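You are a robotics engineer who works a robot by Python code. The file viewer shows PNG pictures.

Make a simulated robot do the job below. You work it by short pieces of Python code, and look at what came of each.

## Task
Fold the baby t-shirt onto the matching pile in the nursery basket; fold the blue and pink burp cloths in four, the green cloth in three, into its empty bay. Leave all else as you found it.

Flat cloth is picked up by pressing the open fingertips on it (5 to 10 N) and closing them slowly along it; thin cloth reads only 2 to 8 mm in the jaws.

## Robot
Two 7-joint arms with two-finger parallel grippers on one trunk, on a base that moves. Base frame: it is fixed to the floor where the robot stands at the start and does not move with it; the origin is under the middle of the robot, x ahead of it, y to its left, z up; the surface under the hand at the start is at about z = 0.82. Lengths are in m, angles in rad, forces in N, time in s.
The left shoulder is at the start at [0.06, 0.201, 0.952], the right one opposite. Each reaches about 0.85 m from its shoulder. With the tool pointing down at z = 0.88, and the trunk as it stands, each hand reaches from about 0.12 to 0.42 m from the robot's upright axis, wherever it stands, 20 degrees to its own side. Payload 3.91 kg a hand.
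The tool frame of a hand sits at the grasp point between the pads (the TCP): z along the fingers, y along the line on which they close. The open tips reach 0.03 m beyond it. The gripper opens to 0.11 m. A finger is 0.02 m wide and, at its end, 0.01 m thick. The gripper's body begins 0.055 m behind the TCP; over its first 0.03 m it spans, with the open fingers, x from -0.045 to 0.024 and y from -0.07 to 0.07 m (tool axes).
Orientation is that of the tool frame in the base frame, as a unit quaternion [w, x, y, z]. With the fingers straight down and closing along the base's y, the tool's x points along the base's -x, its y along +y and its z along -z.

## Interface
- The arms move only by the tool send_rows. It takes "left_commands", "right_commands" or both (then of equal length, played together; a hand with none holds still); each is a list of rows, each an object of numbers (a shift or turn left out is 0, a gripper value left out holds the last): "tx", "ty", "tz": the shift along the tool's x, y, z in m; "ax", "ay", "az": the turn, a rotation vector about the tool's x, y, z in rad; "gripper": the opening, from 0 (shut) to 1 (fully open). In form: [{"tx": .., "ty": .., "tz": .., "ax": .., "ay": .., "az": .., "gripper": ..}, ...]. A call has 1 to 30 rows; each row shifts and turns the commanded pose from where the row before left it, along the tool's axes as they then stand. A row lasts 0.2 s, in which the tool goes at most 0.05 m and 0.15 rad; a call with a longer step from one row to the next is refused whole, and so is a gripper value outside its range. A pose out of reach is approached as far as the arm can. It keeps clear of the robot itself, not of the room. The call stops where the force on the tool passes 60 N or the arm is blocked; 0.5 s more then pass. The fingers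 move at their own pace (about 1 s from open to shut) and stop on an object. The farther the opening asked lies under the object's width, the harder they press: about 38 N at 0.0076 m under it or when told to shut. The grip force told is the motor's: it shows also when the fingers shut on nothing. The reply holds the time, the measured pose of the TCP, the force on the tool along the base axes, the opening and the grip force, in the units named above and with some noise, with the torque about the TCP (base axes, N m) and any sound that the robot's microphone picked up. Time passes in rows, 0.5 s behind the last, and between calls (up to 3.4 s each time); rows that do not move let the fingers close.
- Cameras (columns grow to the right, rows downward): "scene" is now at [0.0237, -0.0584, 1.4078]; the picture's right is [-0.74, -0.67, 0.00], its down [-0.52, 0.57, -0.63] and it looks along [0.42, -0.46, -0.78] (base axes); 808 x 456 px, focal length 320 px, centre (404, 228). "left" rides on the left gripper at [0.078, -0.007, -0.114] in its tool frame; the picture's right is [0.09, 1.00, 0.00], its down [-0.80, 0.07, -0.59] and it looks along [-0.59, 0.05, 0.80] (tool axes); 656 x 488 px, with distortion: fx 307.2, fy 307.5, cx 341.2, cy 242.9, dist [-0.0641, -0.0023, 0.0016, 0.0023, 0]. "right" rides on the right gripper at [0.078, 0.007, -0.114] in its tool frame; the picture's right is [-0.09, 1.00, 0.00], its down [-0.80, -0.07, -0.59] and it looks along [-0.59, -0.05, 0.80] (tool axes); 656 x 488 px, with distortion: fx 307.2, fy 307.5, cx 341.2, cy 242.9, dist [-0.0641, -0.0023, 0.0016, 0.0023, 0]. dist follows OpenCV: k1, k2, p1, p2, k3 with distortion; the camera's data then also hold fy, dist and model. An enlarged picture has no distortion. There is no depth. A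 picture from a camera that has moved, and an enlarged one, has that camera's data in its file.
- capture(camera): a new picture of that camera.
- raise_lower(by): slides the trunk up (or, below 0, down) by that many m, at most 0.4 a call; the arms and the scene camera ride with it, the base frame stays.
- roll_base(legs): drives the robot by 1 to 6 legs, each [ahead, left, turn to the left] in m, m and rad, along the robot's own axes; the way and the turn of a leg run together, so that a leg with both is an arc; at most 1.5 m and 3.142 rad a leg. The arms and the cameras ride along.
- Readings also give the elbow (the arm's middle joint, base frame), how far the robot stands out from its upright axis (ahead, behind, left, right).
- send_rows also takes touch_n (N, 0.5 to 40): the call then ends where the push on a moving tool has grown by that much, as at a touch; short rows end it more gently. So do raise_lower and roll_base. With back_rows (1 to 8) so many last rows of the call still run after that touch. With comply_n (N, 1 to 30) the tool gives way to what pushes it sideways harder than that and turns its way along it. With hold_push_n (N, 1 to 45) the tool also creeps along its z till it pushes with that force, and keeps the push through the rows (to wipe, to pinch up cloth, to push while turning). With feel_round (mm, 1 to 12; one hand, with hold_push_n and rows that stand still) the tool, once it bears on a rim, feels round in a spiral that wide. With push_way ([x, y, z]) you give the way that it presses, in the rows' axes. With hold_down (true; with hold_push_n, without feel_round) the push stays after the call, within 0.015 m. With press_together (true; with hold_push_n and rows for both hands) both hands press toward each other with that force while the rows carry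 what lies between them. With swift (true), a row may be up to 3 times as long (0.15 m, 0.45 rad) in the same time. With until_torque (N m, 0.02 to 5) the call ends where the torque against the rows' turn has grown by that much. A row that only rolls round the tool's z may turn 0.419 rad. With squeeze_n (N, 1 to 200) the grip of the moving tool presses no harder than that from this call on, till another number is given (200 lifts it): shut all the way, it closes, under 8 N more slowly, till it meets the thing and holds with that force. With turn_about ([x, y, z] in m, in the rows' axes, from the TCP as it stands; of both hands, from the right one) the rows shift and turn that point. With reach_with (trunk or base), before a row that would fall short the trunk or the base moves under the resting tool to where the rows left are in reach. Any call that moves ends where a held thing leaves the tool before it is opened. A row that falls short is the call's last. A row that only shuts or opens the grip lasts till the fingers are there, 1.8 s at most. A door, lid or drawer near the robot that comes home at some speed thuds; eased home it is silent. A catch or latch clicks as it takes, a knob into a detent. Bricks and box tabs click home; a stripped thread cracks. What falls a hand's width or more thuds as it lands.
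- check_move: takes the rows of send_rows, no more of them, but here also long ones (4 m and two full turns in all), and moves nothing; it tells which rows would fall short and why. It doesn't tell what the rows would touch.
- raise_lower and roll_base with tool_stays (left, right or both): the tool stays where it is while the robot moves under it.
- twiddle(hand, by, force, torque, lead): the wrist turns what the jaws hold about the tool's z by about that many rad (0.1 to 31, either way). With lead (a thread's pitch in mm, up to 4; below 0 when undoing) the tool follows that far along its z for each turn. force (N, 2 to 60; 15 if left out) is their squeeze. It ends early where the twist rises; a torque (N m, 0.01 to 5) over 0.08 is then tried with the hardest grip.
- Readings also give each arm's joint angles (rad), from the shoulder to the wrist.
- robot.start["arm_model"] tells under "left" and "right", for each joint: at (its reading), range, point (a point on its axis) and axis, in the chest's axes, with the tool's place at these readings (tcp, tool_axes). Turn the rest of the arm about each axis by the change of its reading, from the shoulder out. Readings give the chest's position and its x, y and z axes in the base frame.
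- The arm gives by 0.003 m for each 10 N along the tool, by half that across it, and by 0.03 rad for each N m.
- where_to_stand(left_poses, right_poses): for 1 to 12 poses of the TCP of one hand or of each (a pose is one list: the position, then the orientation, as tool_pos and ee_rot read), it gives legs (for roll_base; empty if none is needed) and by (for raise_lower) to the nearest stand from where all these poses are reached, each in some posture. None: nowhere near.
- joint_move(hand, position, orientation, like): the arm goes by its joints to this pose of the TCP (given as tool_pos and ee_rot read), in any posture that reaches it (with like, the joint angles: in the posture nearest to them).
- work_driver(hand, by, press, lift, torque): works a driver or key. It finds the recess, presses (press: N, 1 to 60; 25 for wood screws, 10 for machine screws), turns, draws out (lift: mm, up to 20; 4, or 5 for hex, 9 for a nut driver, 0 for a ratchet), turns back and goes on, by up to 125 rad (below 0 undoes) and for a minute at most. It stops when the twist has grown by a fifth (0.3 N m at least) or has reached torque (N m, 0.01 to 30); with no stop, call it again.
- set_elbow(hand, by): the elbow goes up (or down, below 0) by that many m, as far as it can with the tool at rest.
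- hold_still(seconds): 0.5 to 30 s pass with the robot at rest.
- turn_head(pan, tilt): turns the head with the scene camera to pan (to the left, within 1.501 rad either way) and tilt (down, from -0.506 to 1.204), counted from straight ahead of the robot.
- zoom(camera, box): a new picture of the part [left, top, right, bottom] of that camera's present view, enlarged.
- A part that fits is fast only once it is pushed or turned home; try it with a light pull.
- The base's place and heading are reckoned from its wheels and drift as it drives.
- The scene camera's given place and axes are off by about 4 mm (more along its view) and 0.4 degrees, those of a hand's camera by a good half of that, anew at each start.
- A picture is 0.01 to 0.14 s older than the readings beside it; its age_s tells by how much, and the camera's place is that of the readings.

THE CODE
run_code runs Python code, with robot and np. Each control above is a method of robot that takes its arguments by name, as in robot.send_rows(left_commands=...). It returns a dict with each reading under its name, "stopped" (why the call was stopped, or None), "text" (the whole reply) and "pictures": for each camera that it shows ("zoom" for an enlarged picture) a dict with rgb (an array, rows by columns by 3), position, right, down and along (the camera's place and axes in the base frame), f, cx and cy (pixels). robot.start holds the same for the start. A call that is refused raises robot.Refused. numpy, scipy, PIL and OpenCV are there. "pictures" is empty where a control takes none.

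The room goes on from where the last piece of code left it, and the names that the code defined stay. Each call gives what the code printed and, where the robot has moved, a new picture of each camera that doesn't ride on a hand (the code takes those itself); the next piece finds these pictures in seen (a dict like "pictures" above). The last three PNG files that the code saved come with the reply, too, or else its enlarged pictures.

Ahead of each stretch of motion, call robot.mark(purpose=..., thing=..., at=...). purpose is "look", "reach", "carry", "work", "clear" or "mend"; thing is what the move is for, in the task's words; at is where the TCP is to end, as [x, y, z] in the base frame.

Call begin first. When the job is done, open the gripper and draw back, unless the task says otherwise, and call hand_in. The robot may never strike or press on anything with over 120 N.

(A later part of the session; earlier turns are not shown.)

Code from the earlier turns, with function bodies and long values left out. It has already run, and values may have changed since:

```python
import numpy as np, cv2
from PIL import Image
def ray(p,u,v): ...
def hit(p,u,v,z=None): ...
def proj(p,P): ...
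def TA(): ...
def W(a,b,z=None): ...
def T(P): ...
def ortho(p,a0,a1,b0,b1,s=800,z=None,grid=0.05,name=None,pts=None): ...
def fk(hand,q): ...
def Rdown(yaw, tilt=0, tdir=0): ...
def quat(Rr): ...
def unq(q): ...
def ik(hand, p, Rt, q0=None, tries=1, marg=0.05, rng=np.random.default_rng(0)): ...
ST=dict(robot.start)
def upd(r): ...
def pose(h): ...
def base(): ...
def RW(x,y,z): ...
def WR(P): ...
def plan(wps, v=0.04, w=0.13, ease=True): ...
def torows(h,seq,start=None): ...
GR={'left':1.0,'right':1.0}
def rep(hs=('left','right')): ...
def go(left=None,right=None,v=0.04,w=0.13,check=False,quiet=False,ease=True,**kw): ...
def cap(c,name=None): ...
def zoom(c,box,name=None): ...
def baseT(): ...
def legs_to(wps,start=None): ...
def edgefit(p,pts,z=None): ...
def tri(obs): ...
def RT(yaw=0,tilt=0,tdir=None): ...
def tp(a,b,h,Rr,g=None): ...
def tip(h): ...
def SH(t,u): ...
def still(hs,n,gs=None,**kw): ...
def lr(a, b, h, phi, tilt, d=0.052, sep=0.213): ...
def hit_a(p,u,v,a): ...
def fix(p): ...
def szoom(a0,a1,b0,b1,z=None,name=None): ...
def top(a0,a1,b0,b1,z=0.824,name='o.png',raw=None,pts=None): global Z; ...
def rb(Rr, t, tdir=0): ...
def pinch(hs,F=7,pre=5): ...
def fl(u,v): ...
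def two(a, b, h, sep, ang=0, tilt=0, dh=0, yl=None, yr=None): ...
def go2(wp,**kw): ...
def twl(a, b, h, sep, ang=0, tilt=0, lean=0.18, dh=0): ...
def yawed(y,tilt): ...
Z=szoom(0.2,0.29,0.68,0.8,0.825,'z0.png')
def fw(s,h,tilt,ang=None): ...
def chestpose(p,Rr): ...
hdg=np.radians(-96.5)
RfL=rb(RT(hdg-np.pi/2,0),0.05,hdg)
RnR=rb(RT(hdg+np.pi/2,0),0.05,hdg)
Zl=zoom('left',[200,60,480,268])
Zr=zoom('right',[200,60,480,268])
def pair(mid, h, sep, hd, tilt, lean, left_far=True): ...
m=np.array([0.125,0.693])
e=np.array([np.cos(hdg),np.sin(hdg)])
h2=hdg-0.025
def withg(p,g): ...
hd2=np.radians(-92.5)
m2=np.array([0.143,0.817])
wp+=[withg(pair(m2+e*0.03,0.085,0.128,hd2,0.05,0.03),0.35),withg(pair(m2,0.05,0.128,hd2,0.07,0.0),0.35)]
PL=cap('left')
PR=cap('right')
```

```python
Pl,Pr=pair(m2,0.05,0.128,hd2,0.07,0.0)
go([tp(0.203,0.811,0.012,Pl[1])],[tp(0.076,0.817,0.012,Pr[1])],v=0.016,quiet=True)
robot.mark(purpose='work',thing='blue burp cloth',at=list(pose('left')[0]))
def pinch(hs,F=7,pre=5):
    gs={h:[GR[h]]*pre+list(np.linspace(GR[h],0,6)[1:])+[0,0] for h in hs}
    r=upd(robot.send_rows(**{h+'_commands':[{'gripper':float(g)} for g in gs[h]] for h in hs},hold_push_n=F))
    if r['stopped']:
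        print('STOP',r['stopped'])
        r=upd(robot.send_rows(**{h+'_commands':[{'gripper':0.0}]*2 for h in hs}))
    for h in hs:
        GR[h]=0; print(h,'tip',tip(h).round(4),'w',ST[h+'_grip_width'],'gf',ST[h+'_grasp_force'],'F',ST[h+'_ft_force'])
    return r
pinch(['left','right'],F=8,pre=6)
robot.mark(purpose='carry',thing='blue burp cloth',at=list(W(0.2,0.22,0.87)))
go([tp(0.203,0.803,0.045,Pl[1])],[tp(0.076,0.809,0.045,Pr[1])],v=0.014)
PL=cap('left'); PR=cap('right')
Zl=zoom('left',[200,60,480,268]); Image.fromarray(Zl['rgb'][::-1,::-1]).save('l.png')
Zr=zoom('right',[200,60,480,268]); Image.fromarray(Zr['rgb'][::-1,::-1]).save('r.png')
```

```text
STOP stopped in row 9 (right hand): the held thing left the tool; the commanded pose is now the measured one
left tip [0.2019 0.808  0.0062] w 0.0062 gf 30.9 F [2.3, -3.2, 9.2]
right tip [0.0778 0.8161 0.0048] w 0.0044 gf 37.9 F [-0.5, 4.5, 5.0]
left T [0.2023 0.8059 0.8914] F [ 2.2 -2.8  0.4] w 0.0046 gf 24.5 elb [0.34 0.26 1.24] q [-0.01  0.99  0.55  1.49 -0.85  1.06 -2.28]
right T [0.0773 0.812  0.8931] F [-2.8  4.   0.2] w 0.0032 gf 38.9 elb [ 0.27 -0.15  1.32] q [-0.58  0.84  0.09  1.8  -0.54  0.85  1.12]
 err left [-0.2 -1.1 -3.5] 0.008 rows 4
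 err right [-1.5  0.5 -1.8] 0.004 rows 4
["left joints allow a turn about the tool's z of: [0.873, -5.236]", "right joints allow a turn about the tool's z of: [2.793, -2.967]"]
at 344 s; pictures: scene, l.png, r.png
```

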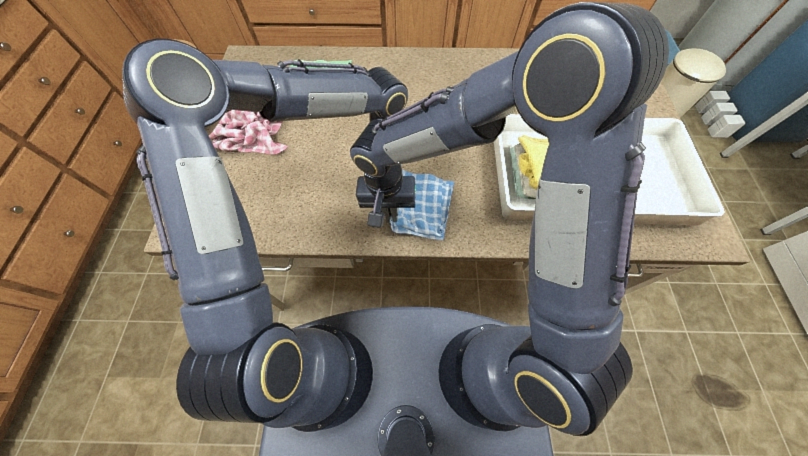

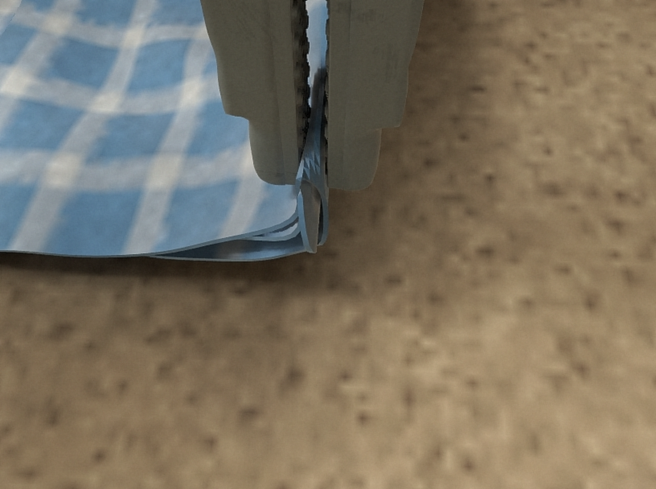

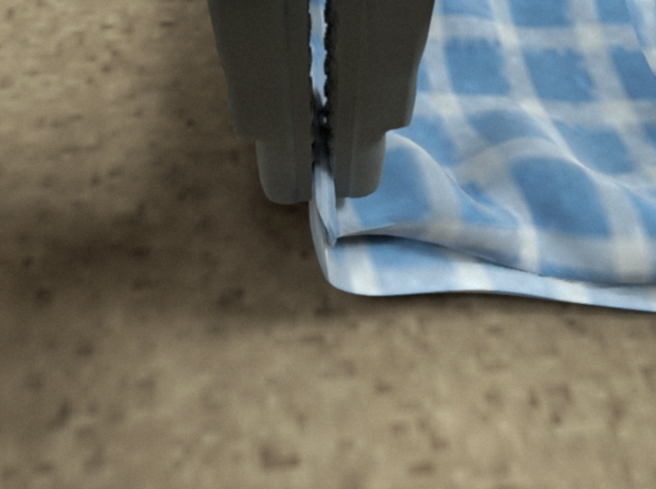

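```python
wp=[pair((0.142,0.80),0.085,0.120,hd2,0.05,0.04),pair((0.17,0.77),0.19,0.118,-1.15,0.0,0.1),pair((0.23,0.72),0.25,0.117,-0.5,0.05,0.12),pair((0.26,0.68),0.255,0.117,-0.02,0.12,0.12)]
r=go2(wp,v=[0.02,0.03,0.035,0.035])
if r is not None and not r['stopped']:
    r=upd(robot.roll_base(legs=legs_to([(-0.275,0.33,0.0)]))); print(r['stopped'],baseT()); rep()
    PL=cap('left','l.png'); PR=cap('right','r.png')
    S=fix(cap('scene')); ortho(S,0.0,0.45,0.0,0.6,s=1600,z=0.885,name='o.png');
```

```text
check 17 every row is in reach
left T [0.2586 0.7423 1.1056] F [-0.2  1.3  0.6] w 0.0043 gf 23.6 elb [0.3  0.19 1.3 ] q [-0.39  0.86  0.34  0.95 -0.52  1.42 -0.9 ]
right T [0.2552 0.617  1.1026] F [-0.3 -0.2  0.2] w 0.0032 gf 38.0 elb [ 0.25 -0.31  1.32] q [ 0.05  0.58  0.42  1.21 -0.48  1.37 -1.18]
 err left [-0.7  0.6  1. ] 0.011 rows 17
 err right [ 0.8  0.6 -2. ] 0.011 rows 17
["left joints allow a turn about the tool's z of: [2.269, -4.189]", "right joints allow a turn about the tool's z of: [4.538, -1.92]"]
None [-0.27290007  0.3232243   0.00182702]
left T [0.2883 0.2855 1.1057] F [0.  1.4 0.7] w 0.0043 gf 23.9 elb [0.29 0.19 1.3 ] q [-0.39  0.86  0.34  0.95 -0.52  1.42 -0.9 ]
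right T [0.2845 0.1602 1.1027] F [-0.3  0.   0. ] w 0.0032 gf 38.2 elb [ 0.24 -0.31  1.32] q [ 0.05  0.58  0.42  1.21 -0.48  1.37 -1.18]
at 352 s; pictures: scene, l.png, r.png, o.png
```

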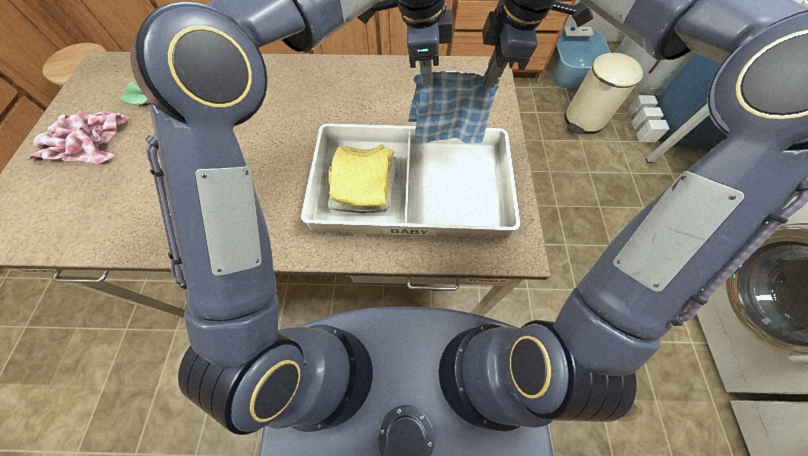

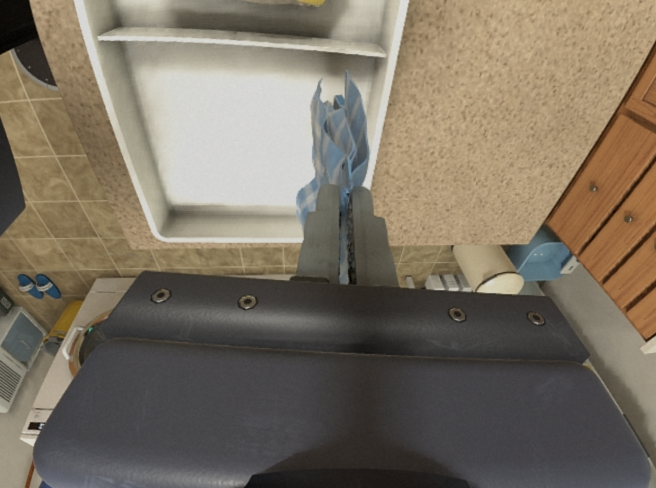

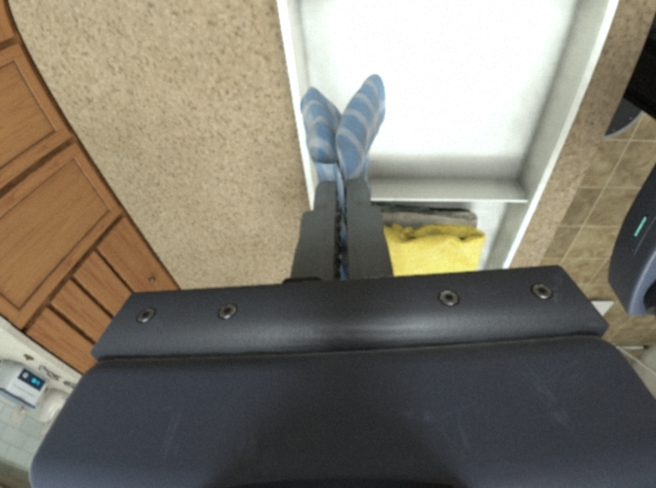

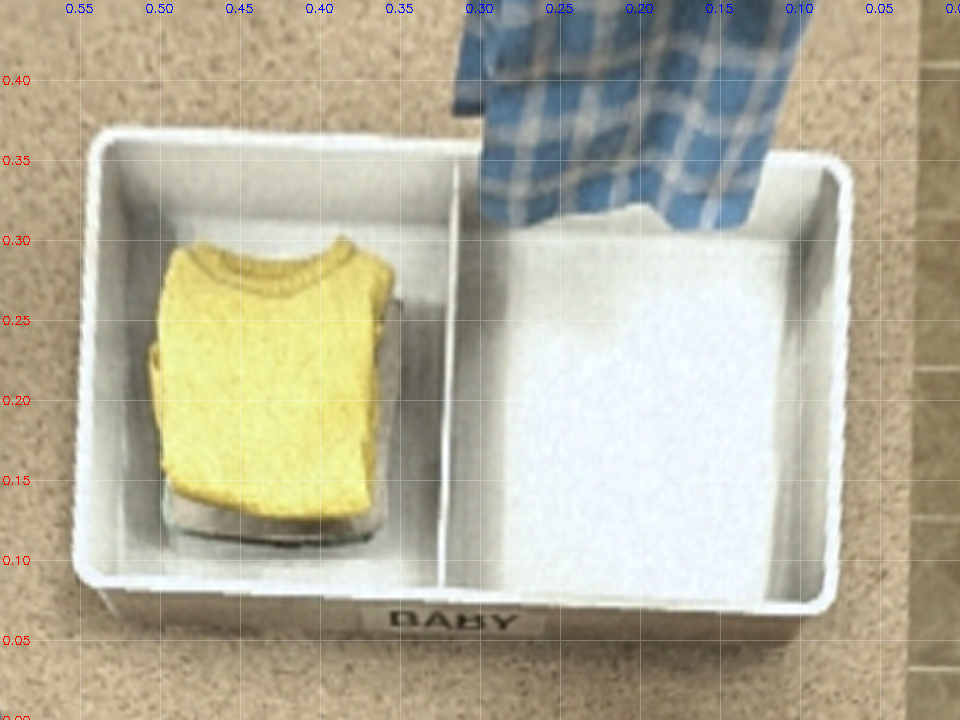

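```python
hb=-0.04
wp=[pair((0.20,0.222),0.215,0.117,hb,0.05,0.12),pair((0.135,0.223),0.155,0.117,hb,0.0,0.12),pair((0.165,0.222),0.125,0.117,hb,-0.05,0.12),pair((0.23,0.219),0.075,0.117,hb,-0.12,0.12),pair((0.28,0.217),0.037,0.117,hb,-0.16,0.12),pair((0.30,0.216),0.02,0.117,hb,-0.18,0.12)]
robot.mark(purpose='carry',thing='blue burp cloth',at=list(wp[-1][0][0]))
go2(wp,v=[0.035,0.025,0.022,0.025,0.022,0.016])
PL=cap('left','l.png'); PR=cap('right','r.png')
top(0.05,0.38,0.05,0.36,z=0.83);
```

```text
check 18 every row is in reach
left T [0.3074 0.2781 0.8719] F [0.3 0.7 6.1] w 0.0044 gf 24.6 elb [0.37 0.15 1.17] q [-0.26  1.32  0.3   0.77 -0.45  1.36 -1.03]
right T [0.3015 0.154  0.8699] F [ 0.2 -0.3  2.1] w 0.0032 gf 38.1 elb [ 0.34 -0.29  1.21] q [ 0.13  1.04  0.29  1.12 -0.49  1.24 -1.23]
 err left [ 0.  -0.5  2.6] 0.003 rows 18
 err right [ 0.6 -1.2  0.6] 0.002 rows 18
["left joints allow a turn about the tool's z of: [2.094, -4.363]", "right joints allow a turn about the tool's z of: [4.887, -1.92]"]
at 356 s; pictures: scene, l.png, r.png, o.png
```

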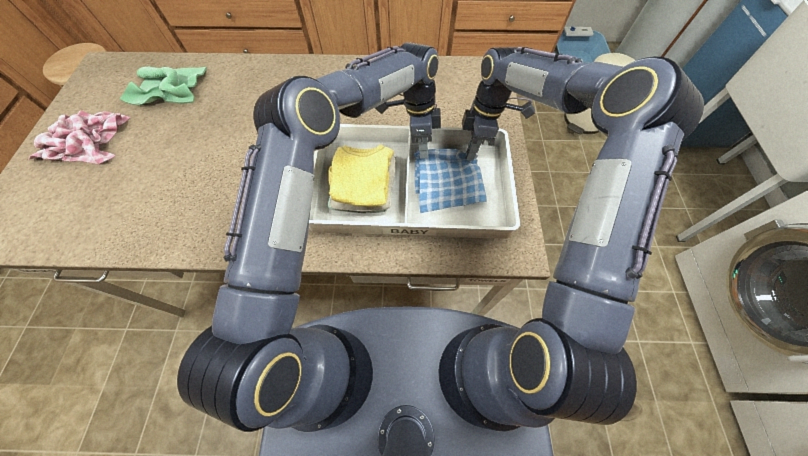

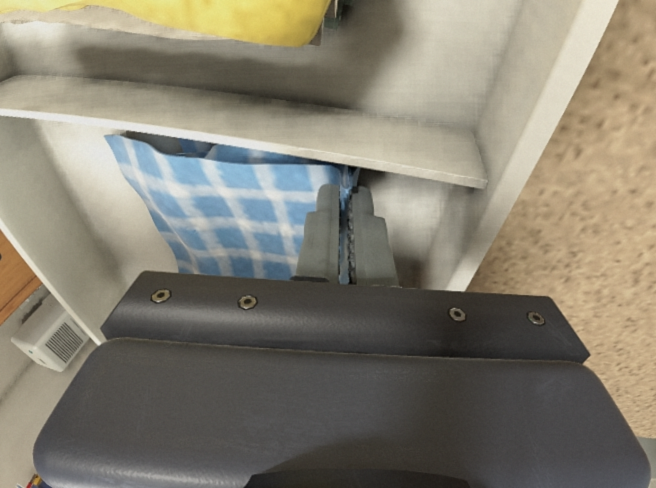

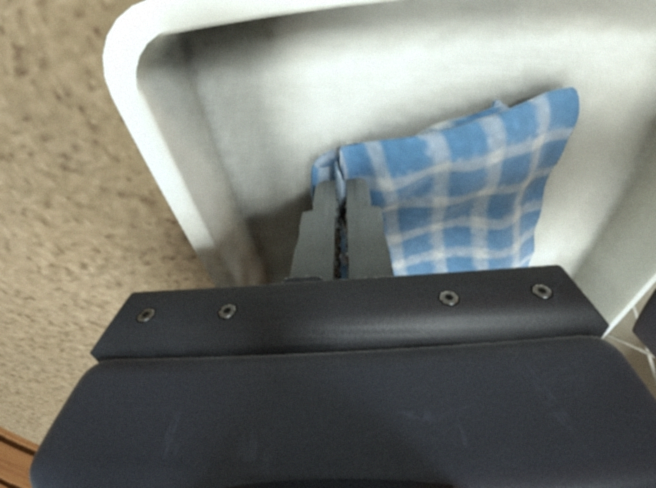

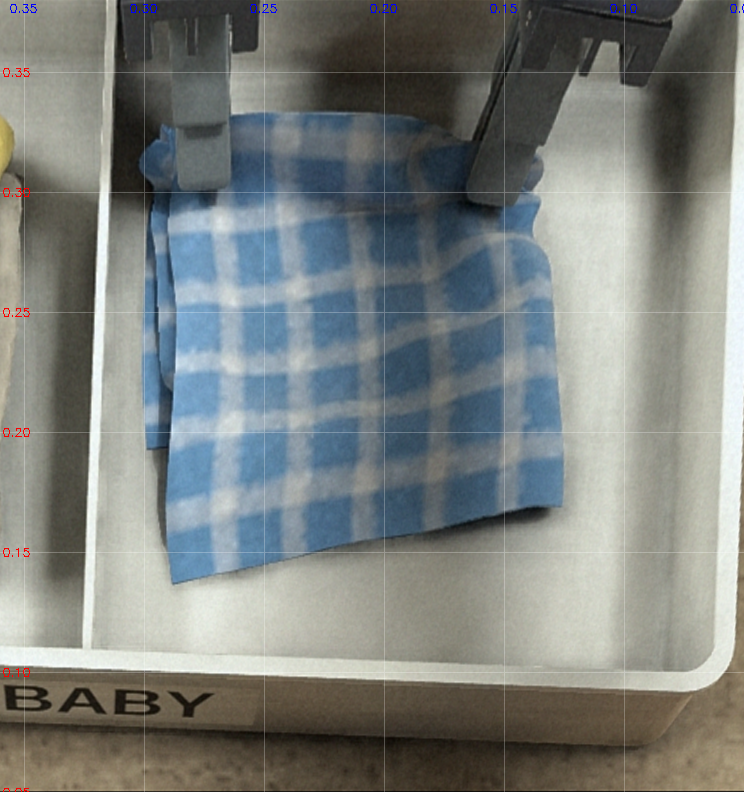

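```python
Zl=zoom('left',[90,70,390,293]); Image.fromarray(Zl['rgb'][::-1,::-1]).resize((984,733),Image.LANCZOS).save('l.png')
Zr=zoom('right',[295,50,595,273]); Image.fromarray(Zr['rgb'][::-1,::-1]).resize((984,733),Image.LANCZOS).save('r.png')
Image.fromarray(Z['rgb']).save('z0.png')
print(tip('left'),tip('right'))
```

```text
[0.3018349  0.27474391 0.02260849] [0.29635168 0.15770777 0.02058989]
at 356 s; pictures: l.png, r.png, z0.png
```

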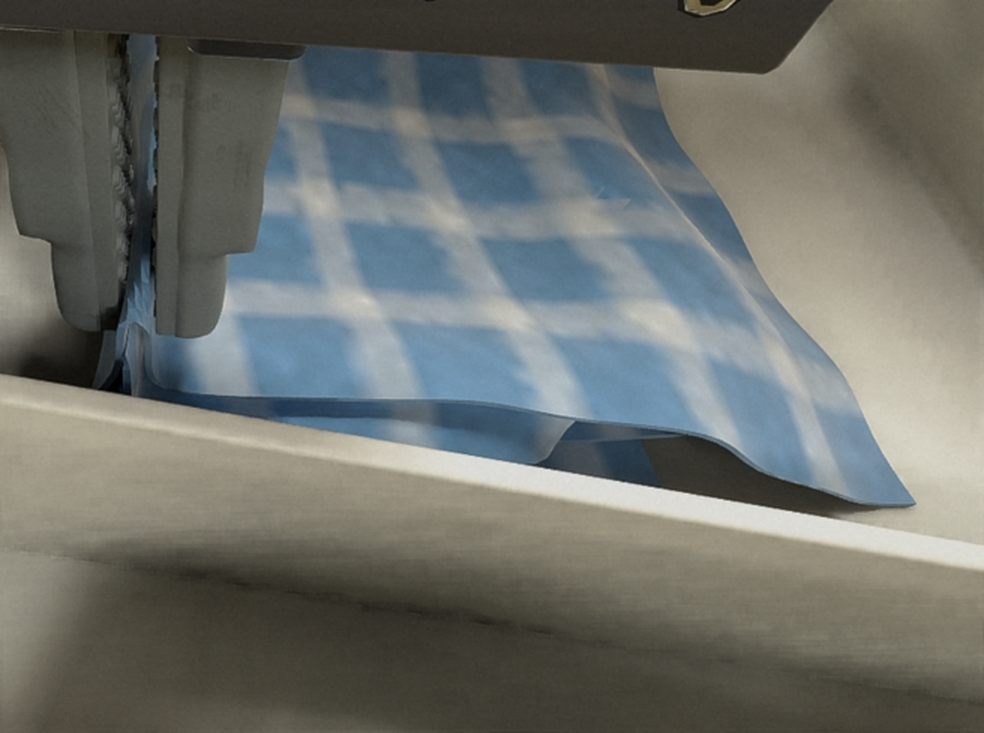

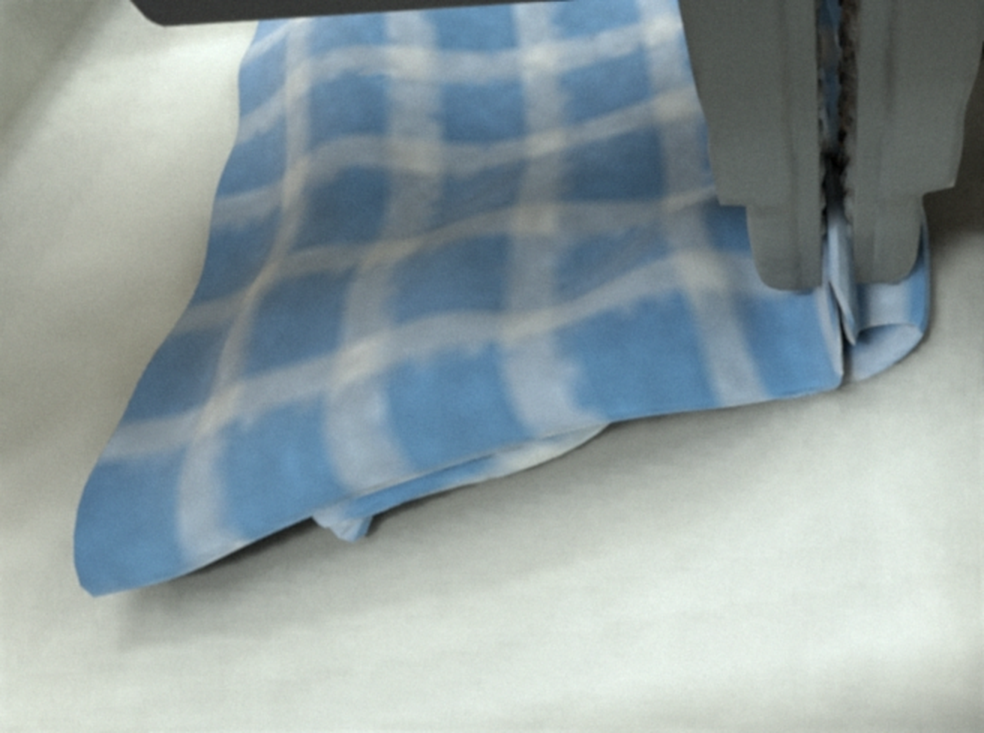

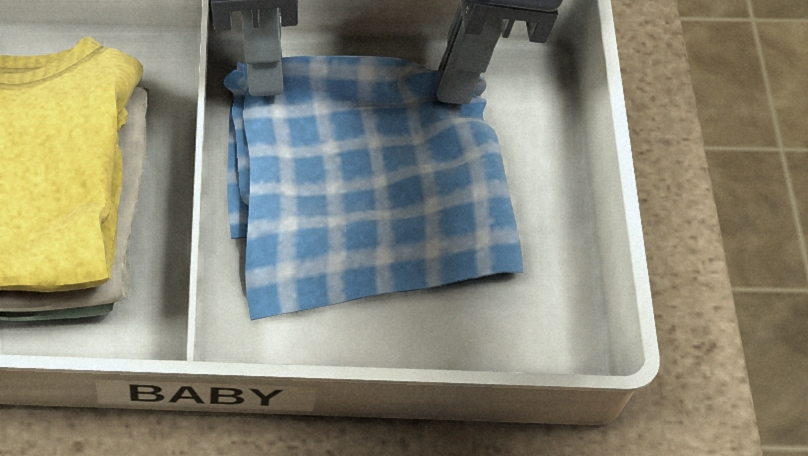

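```python
robot.mark(purpose='mend',thing='blue burp cloth',at=list(W(0.3,0.275,0.875)))
wp=[pair((0.265,0.218),0.07,0.117,hb,-0.12,0.12),pair((0.18,0.222),0.145,0.117,hb,0.0,0.12),pair((0.112,0.225),0.165,0.117,hb,0.05,0.12)]
go2(wp,v=[0.025,0.03,0.025],quiet=True)
wp=[pair((0.112,0.225),0.14,0.117,hb,0.05,0.12),pair((0.15,0.224),0.11,0.117,hb,0.0,0.12),pair((0.22,0.221),0.066,0.117,hb,-0.1,0.12),pair((0.272,0.219),0.038,0.117,hb,-0.15,0.12),pair((0.296,0.218),0.027,0.117,hb,-0.18,0.12)]
go2(wp,v=[0.02,0.022,0.025,0.022,0.016])
PL=cap('left','l.png'); PR=cap('right','r.png')
top(0.05,0.38,0.05,0.36,z=0.83);
```

```text
check 11 every row is in reach
check 13 every row is in reach
left T [0.3051 0.2792 0.8776] F [-0.3  1.4  0.7] w 0.0042 gf 22.8 elb [0.37 0.16 1.18] q [-0.26  1.3   0.29  0.81 -0.44  1.34 -1.03]
right T [0.2988 0.1545 0.8766] F [ 0.1 -0.1  0.1] w 0.0032 gf 37.9 elb [ 0.34 -0.3   1.21] q [ 0.14  1.02  0.31  1.14 -0.5   1.24 -1.21]
 err left [-0.2  1.5  1.3] 0.01 rows 13
 err right [1.  0.7 0.3] 0.009 rows 13
["left joints allow a turn about the tool's z of: [2.094, -4.363]", "right joints allow a turn about the tool's z of: [4.887, -1.92]"]
at 363 s; pictures: scene, l.png, r.png, o.png
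```

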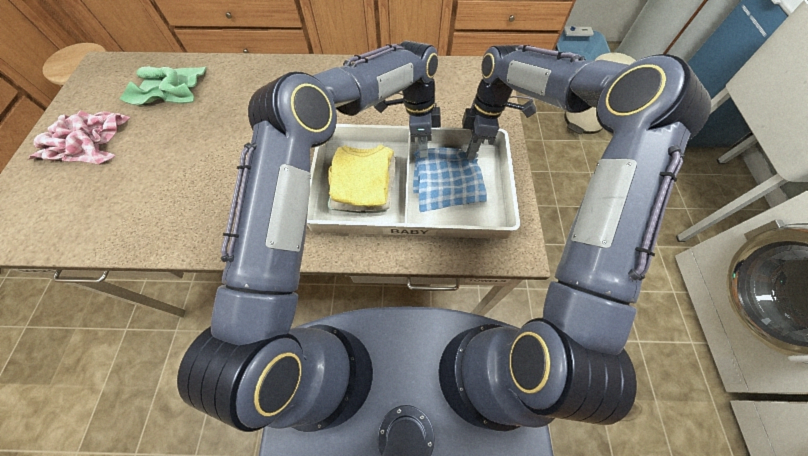

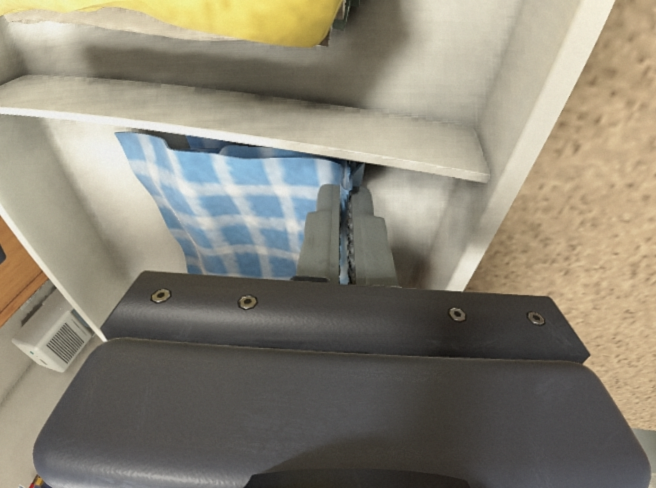

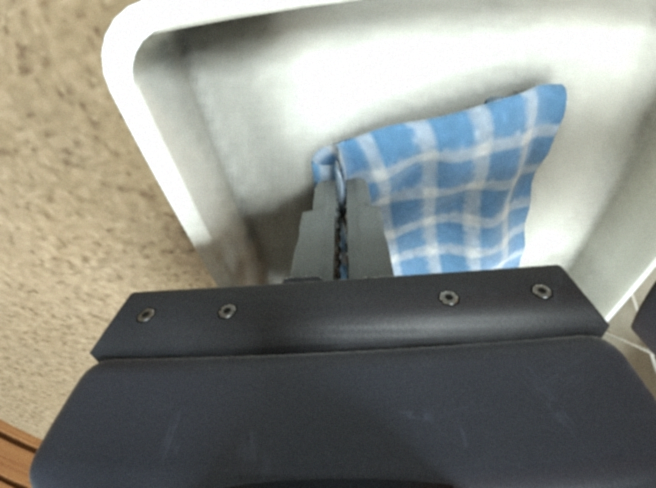

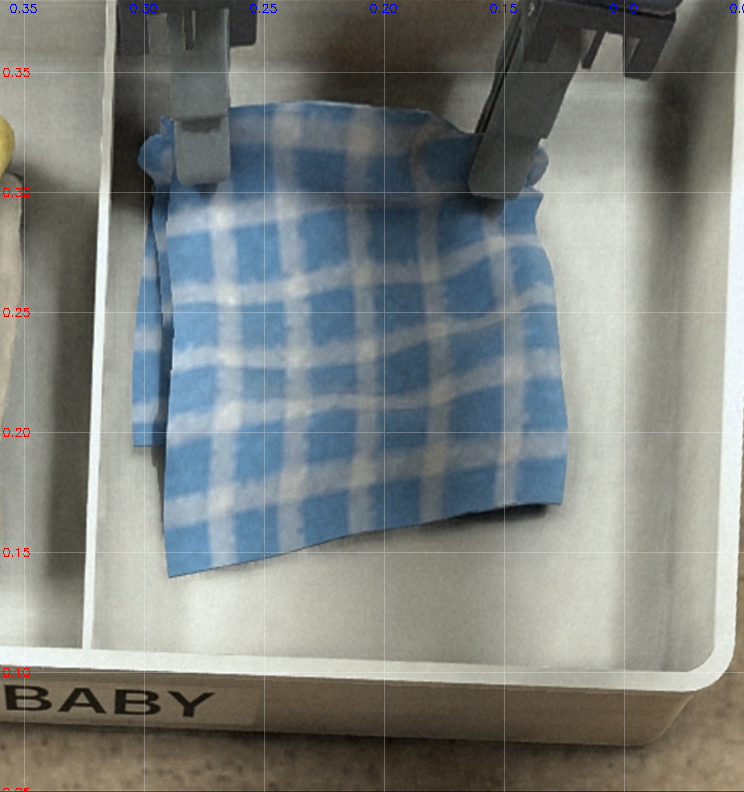

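```python
robot.mark(purpose='clear',thing='blue burp cloth',at=list(W(0.28,0.3,0.98)))
still(['left','right'],2,gs=[0.1,0.15])
wp=[pair((0.316,0.217),0.026,0.117,hb,-0.1,0.12),pair((0.32,0.217),0.05,0.117,hb,-0.05,0.12),pair((0.305,0.217),0.12,0.14,hb,0.0,0.1)]
go2(wp,v=[0.012,0.016,0.03])
PL=cap('left','l.png'); PR=cap('right','r.png')
top(0.05,0.38,0.05,0.36,z=0.83);
```

```text
check 7 every row is in reach
left T [0.3081 0.2903 0.9702] F [-0.2  1.5  0.7] w 0.0161 gf 0.0 elb [0.34 0.18 1.24] q [-0.3   1.06  0.3   0.97 -0.51  1.29 -0.96]
right T [0.3022 0.1439 0.9696] F [-0.2 -0.1 -0.1] w 0.0163 gf 0.0 elb [ 0.29 -0.31  1.27] q [ 0.11  0.79  0.33  1.25 -0.52  1.21 -1.2 ]
 err left [-0.3 -0.1  0.3] 0.006 rows 7
 err right [ 0.   0.2 -0.3] 0.006 rows 7
["left joints allow a turn about the tool's z of: [2.269, -4.363]", "right joints allow a turn about the tool's z of: [5.061, -1.92]"]
at 370 s; pictures: scene, l.png, r.png, o.png
```

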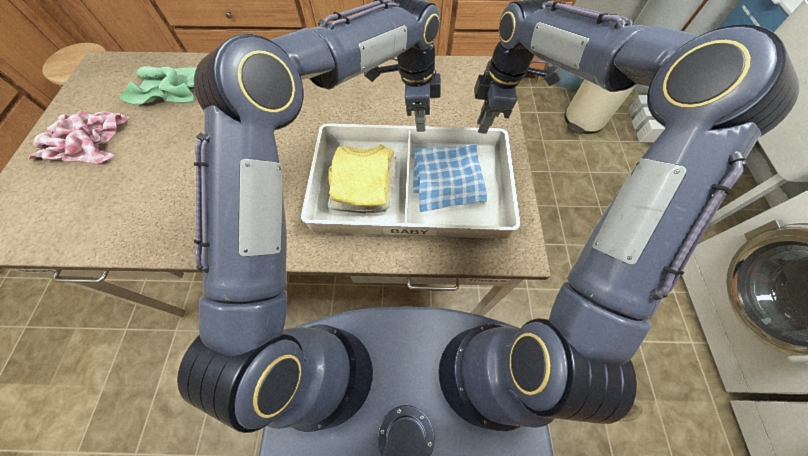

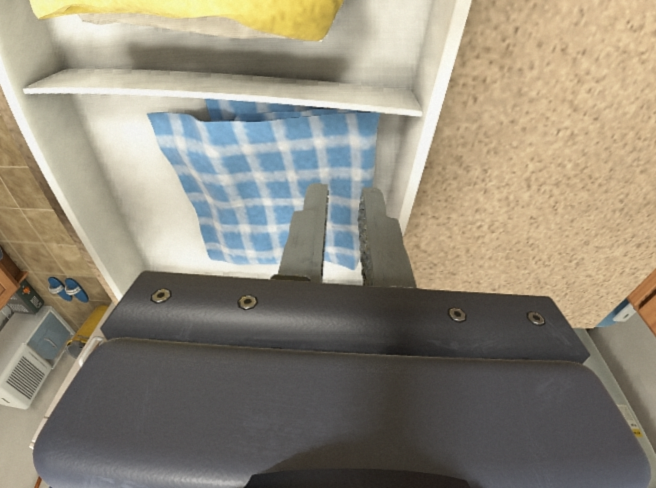

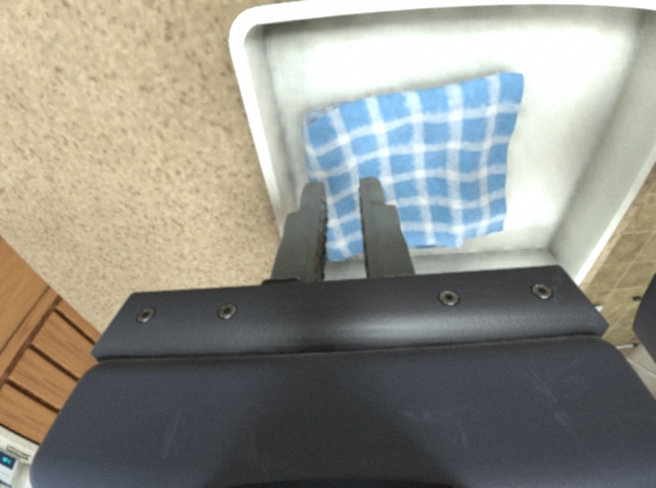

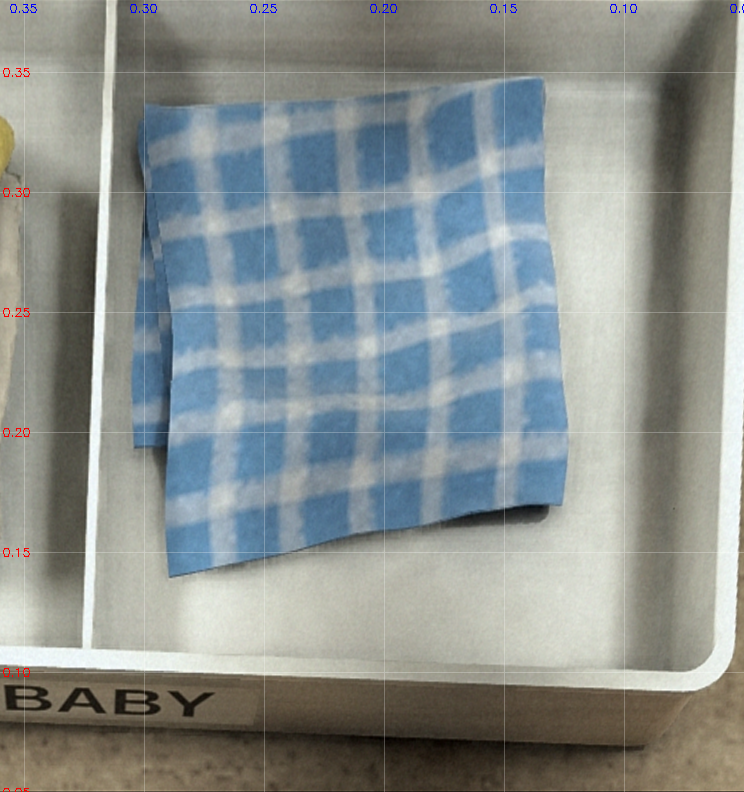

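```python
Zl=zoom('left',[135,70,275,174]); a=Zl['rgb'][::-1,::-1]
Zl2=zoom('left',[260,70,400,174]); b=Zl2['rgb'][::-1,::-1]
Image.fromarray(np.hstack([b,a])).save('l.png')
Zr=zoom('right',[280,50,560,258]); Image.fromarray(Zr['rgb'][::-1,::-1]).resize((984,733),Image.LANCZOS).save('r.png')
for n,o in dict(FL=[(Z,*proj(Z,W(0.336,0.2995,0.83))),(PL,378,113)],FR=[(Z,*proj(Z,W(0.347,0.134,0.83))),(PR,304,117)],NL=[(Z,*proj(Z,W(0.139,0.2895,0.83))),(PL,148,114)],NR=[(Z,*proj(Z,W(0.169,0.126,0.83))),(PR,523,75)],low=[(Z,*proj(Z,W(0.194,0.304,0.83))),(PL,206,99)]).items():
    X,res=tri(o); print(n,T(X).round(4),res)
```

```text
FL [0.3356 0.2986 0.8313] [0.001 0.001]
FR [0.3296 0.1364 0.8462] [0.0035 0.0035]
NL [0.1451 0.2876 0.8201] [0.0014 0.0014]
NR [0.1653 0.1259 0.8348] [0.0016 0.0016]
low [0.1991 0.302  0.8231] [0.0019 0.0019]
at 370 s; pictures: l.png, r.png
```

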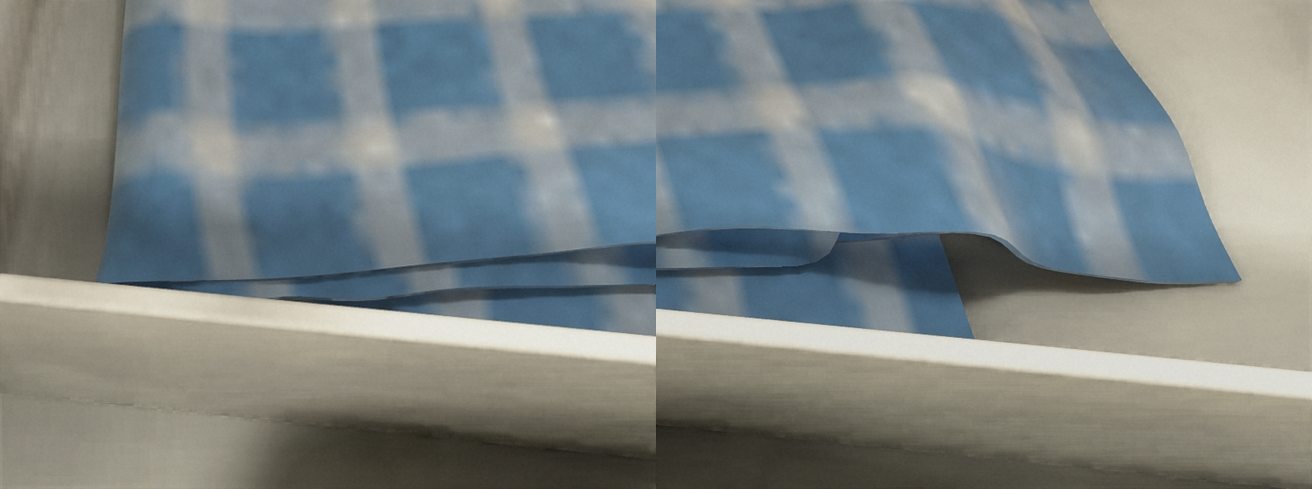

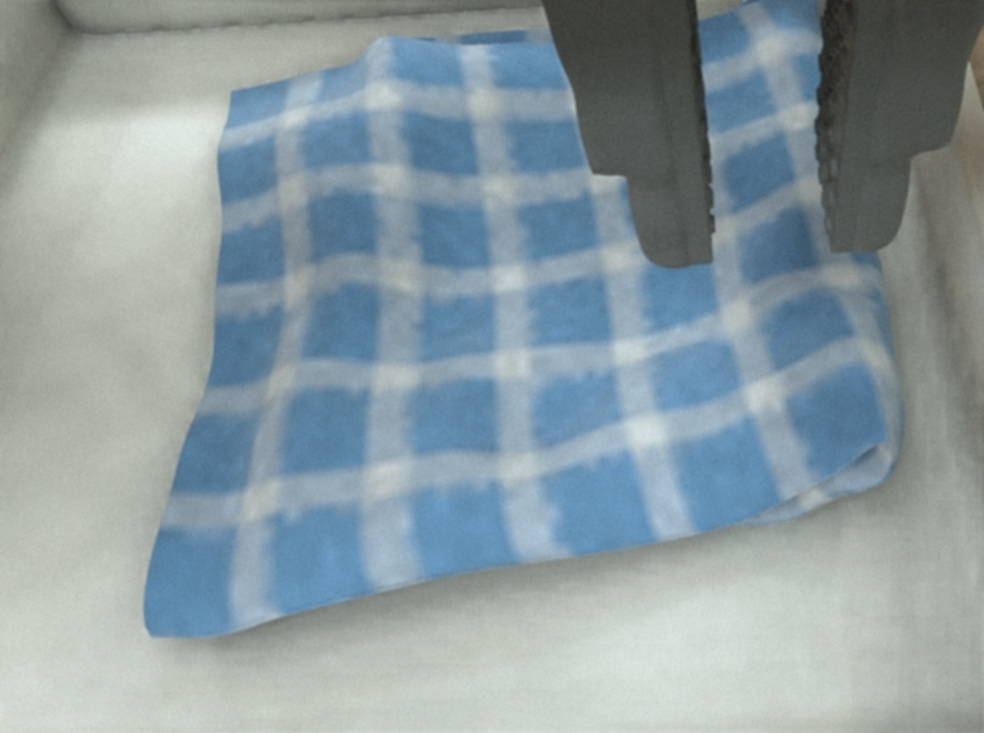

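```python
robot.mark(purpose='mend',thing='blue burp cloth',at=list(W(0.31,0.272,0.86)))
Rs=RT(-np.pi/2+hb,0)
go([tp(0.27,0.275,0.06,Rs,0.05),tp(0.262,0.272,0.013,Rs,0.05)],[tp(0.29,0.12,0.125,RT(np.pi/2,0.1)),tp(0.27,0.10,0.125,RT(np.pi/2,0.1))],v=[0.03,0.016],quiet=True)
r=still(['left'],4,hold_push_n=2.5); print(tip('left'),ST['left_ft_force'])
t=tip('left')
go([tp(t[0]+0.025,t[1],t[2],Rs)],v=0.008,hold_push_n=2.5)
PL=cap('left','l.png'); PR=cap('right','r.png')
top(0.05,0.38,0.05,0.36,z=0.83);
```

```text
[0.2615027  0.27236278 0.01020012] [0.0, 1.3, 0.9]
left T [0.2856 0.2725 0.8591] F [0.5 0.5 2.5] w 0.0059 gf 0.1 elb [0.36 0.14 1.2 ] q [-0.34  1.22  0.22  1.06 -0.59  1.11 -0.84]
 err left [ 0.4 -0.8 -1.1] 0.005 rows 5
["left joints allow a turn about the tool's z of: [2.269, -4.538]"]
at 375 s; pictures: scene, l.png, r.png, o.png
```

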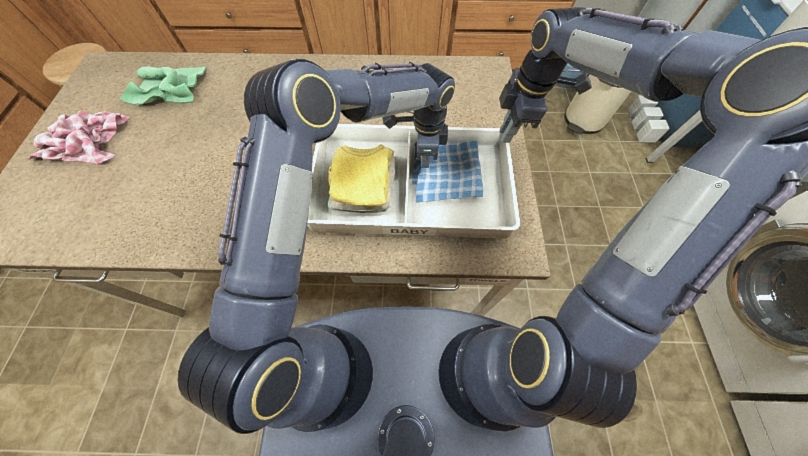

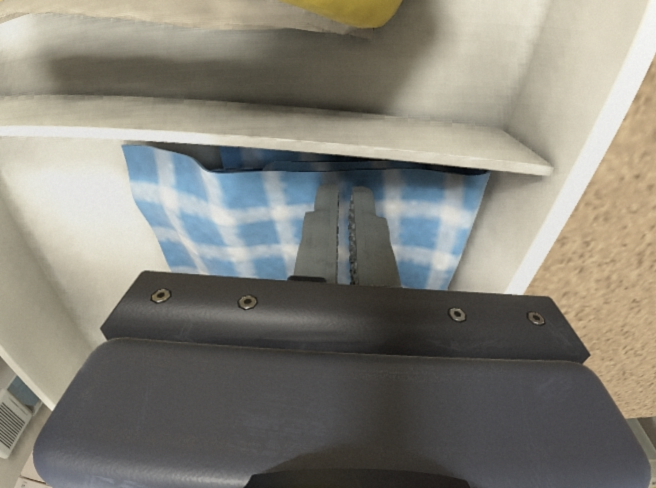

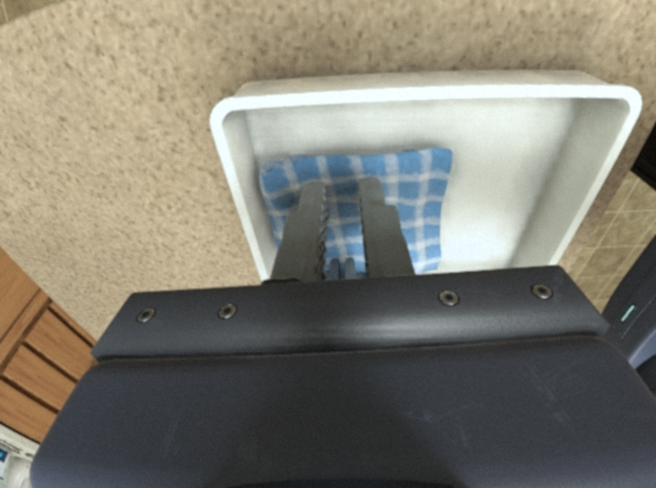

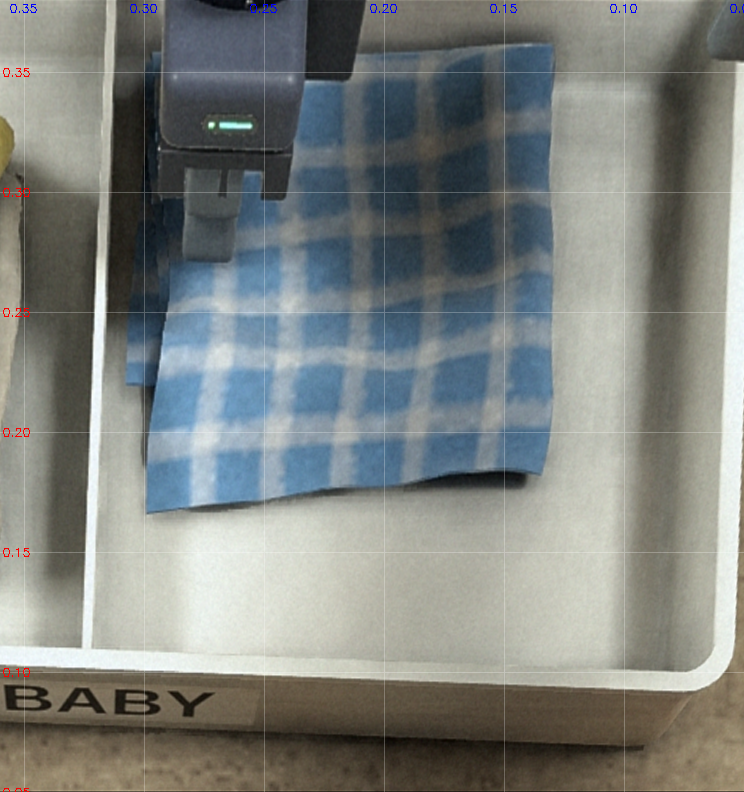

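```python
Rl2=rb(RT(-np.pi/2+0.06,0.04),0.05,0.06); Rr2=rb(RT(np.pi/2+0.06,0.24),0.05,0.06)
Lw=[tp(0.28,0.272,0.04,Rs,0.1),tp(0.22,0.258,0.06,Rl2,0.36),tp(0.19,0.252,0.04,Rl2,0.36)]
Rw=[tp(0.255,0.105,0.115,RT(np.pi/2,0.15),0.2),tp(0.21,0.135,0.075,Rr2,0.28),tp(0.192,0.147,0.045,Rr2,0.28)]
r=go(Lw,Rw,check=True)
if 'every row is in reach' in r['text']:
    robot.mark(purpose='mend',thing='blue burp cloth',at=list(Lw[-1][0]))
    go(Lw,Rw,v=[0.02,0.03,0.022])
    PL=cap('left'); PR=cap('right')
    ortho(PL,0.12,0.28,0.17,0.33,s=4000,z=0.827,name='l.png',grid=0.01,pts=[tip('left')]);
    ortho(PR,0.12,0.28,0.09,0.25,s=4000,z=0.83,name='r.png',grid=0.01,pts=[tip('right')]);
    Zr=zoom('right',[280,60,480,209]); Image.fromarray(Zr['rgb'][::-1,::-1]).save('z1.png')
```

```text
check 5 every row is in reach
left T [0.1891 0.2533 0.8891] F [0.  1.1 0.7] w 0.0393 gf 0.0 elb [0.31 0.15 1.28] q [-0.46  0.98  0.19  1.51 -0.59  0.87 -0.52]
right T [0.1901 0.1391 0.8944] F [-0.2  0.1  0. ] w 0.0313 gf 0.1 elb [ 0.25 -0.35  1.29] q [ 0.33  0.63  0.37  1.82 -0.48  0.75 -1.32]
 err left [-0.6  0.4 -0.8] 0.008 rows 7
 err right [ 1.1 -0.3  0.3] 0.006 rows 7
["left joints allow a turn about the tool's z of: [2.793, -4.538]", "right joints allow a turn about the tool's z of: [5.585, -2.094]"]
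at 377 s; pictures: scene, l.png, r.png, z1.png
```

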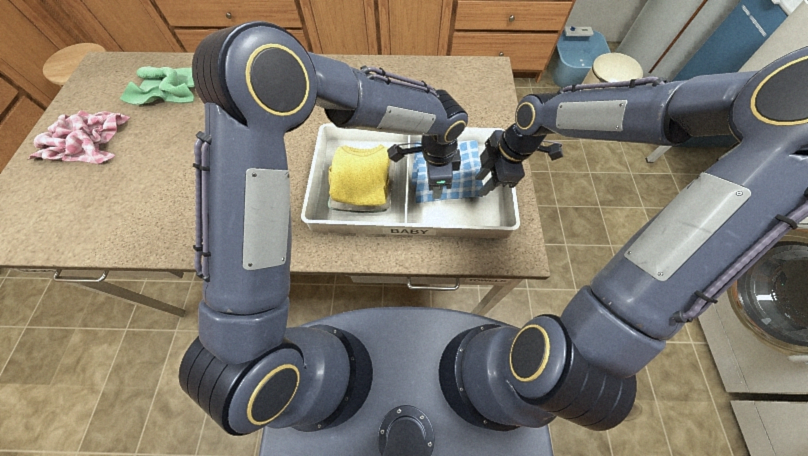

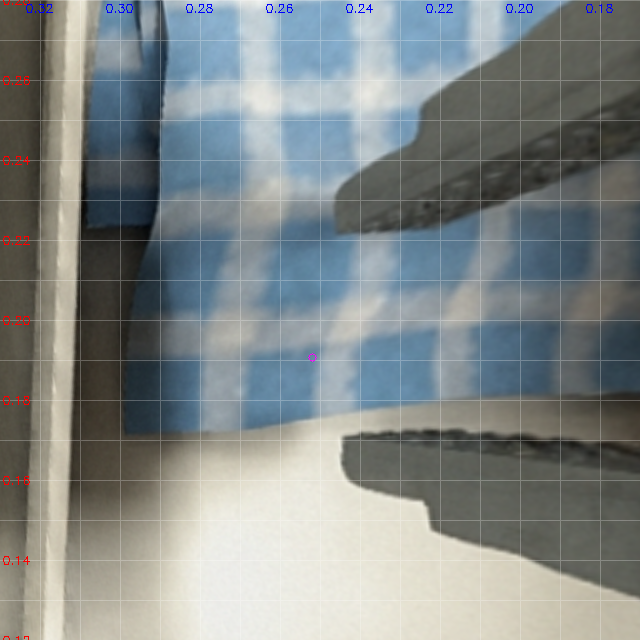

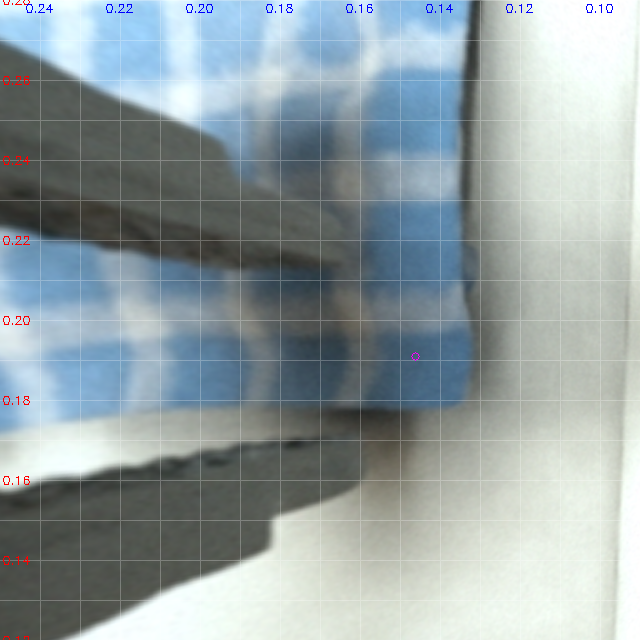

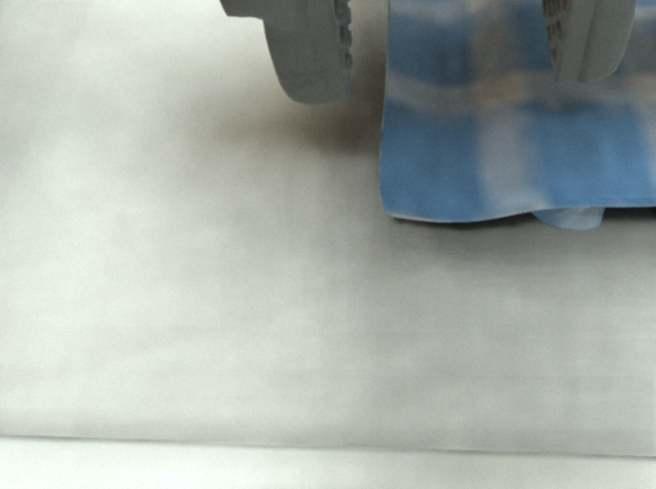

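```python
go([tp(0.192,0.251,0.012,Rl2,0.37)],[tp(0.188,0.148,0.015,Rr2,0.24)],v=0.014,quiet=True)
pinch(['left','right'],F=6,pre=5)
go([tp(0.205,0.251,0.06,Rl2)],[tp(0.197,0.149,0.066,Rr2)],v=0.014)
PL=cap('left'); PR=cap('right')
Zl=zoom('left',[220,60,520,283]); Image.fromarray(Zl['rgb'][::-1,::-1]).resize((984,733),Image.LANCZOS).save('l.png')
Zr=zoom('right',[160,40,460,263]); Image.fromarray(Zr['rgb'][::-1,::-1]).save('r.png')
Z=szoom(0.1,0.36,0.08,0.33,0.85,'z0.png')
```

```text
left tip [0.1927 0.2504 0.0087] w 0.0021 gf 37.7 F [0.3, 1.0, 6.4]
right tip [0.1897 0.15   0.0091] w 0.0072 gf 13.0 F [-0.5, -0.8, 6.3]
left T [0.203  0.2527 0.9077] F [0.1 1.3 0.4] w 0.0021 gf 37.9 elb [0.31 0.15 1.28] q [-0.46  0.98  0.2   1.44 -0.57  0.95 -0.55]
right T [0.1947 0.1418 0.9126] F [-0.2 -0.3  0. ] w 0.002 gf 37.7 elb [ 0.24 -0.35  1.3 ] q [ 0.31  0.6   0.38  1.79 -0.46  0.8  -1.31]
 err left [-0.2 -0.8 -2.2] 0.003 rows 6
 err right [ 0.8 -1.  -2.5] 0.005 rows 6
["left joints allow a turn about the tool's z of: [2.793, -4.538]", "right joints allow a turn about the tool's z of: [5.585, -2.094]"]
at 393 s; pictures: scene, l.png, r.png, z0.png
```

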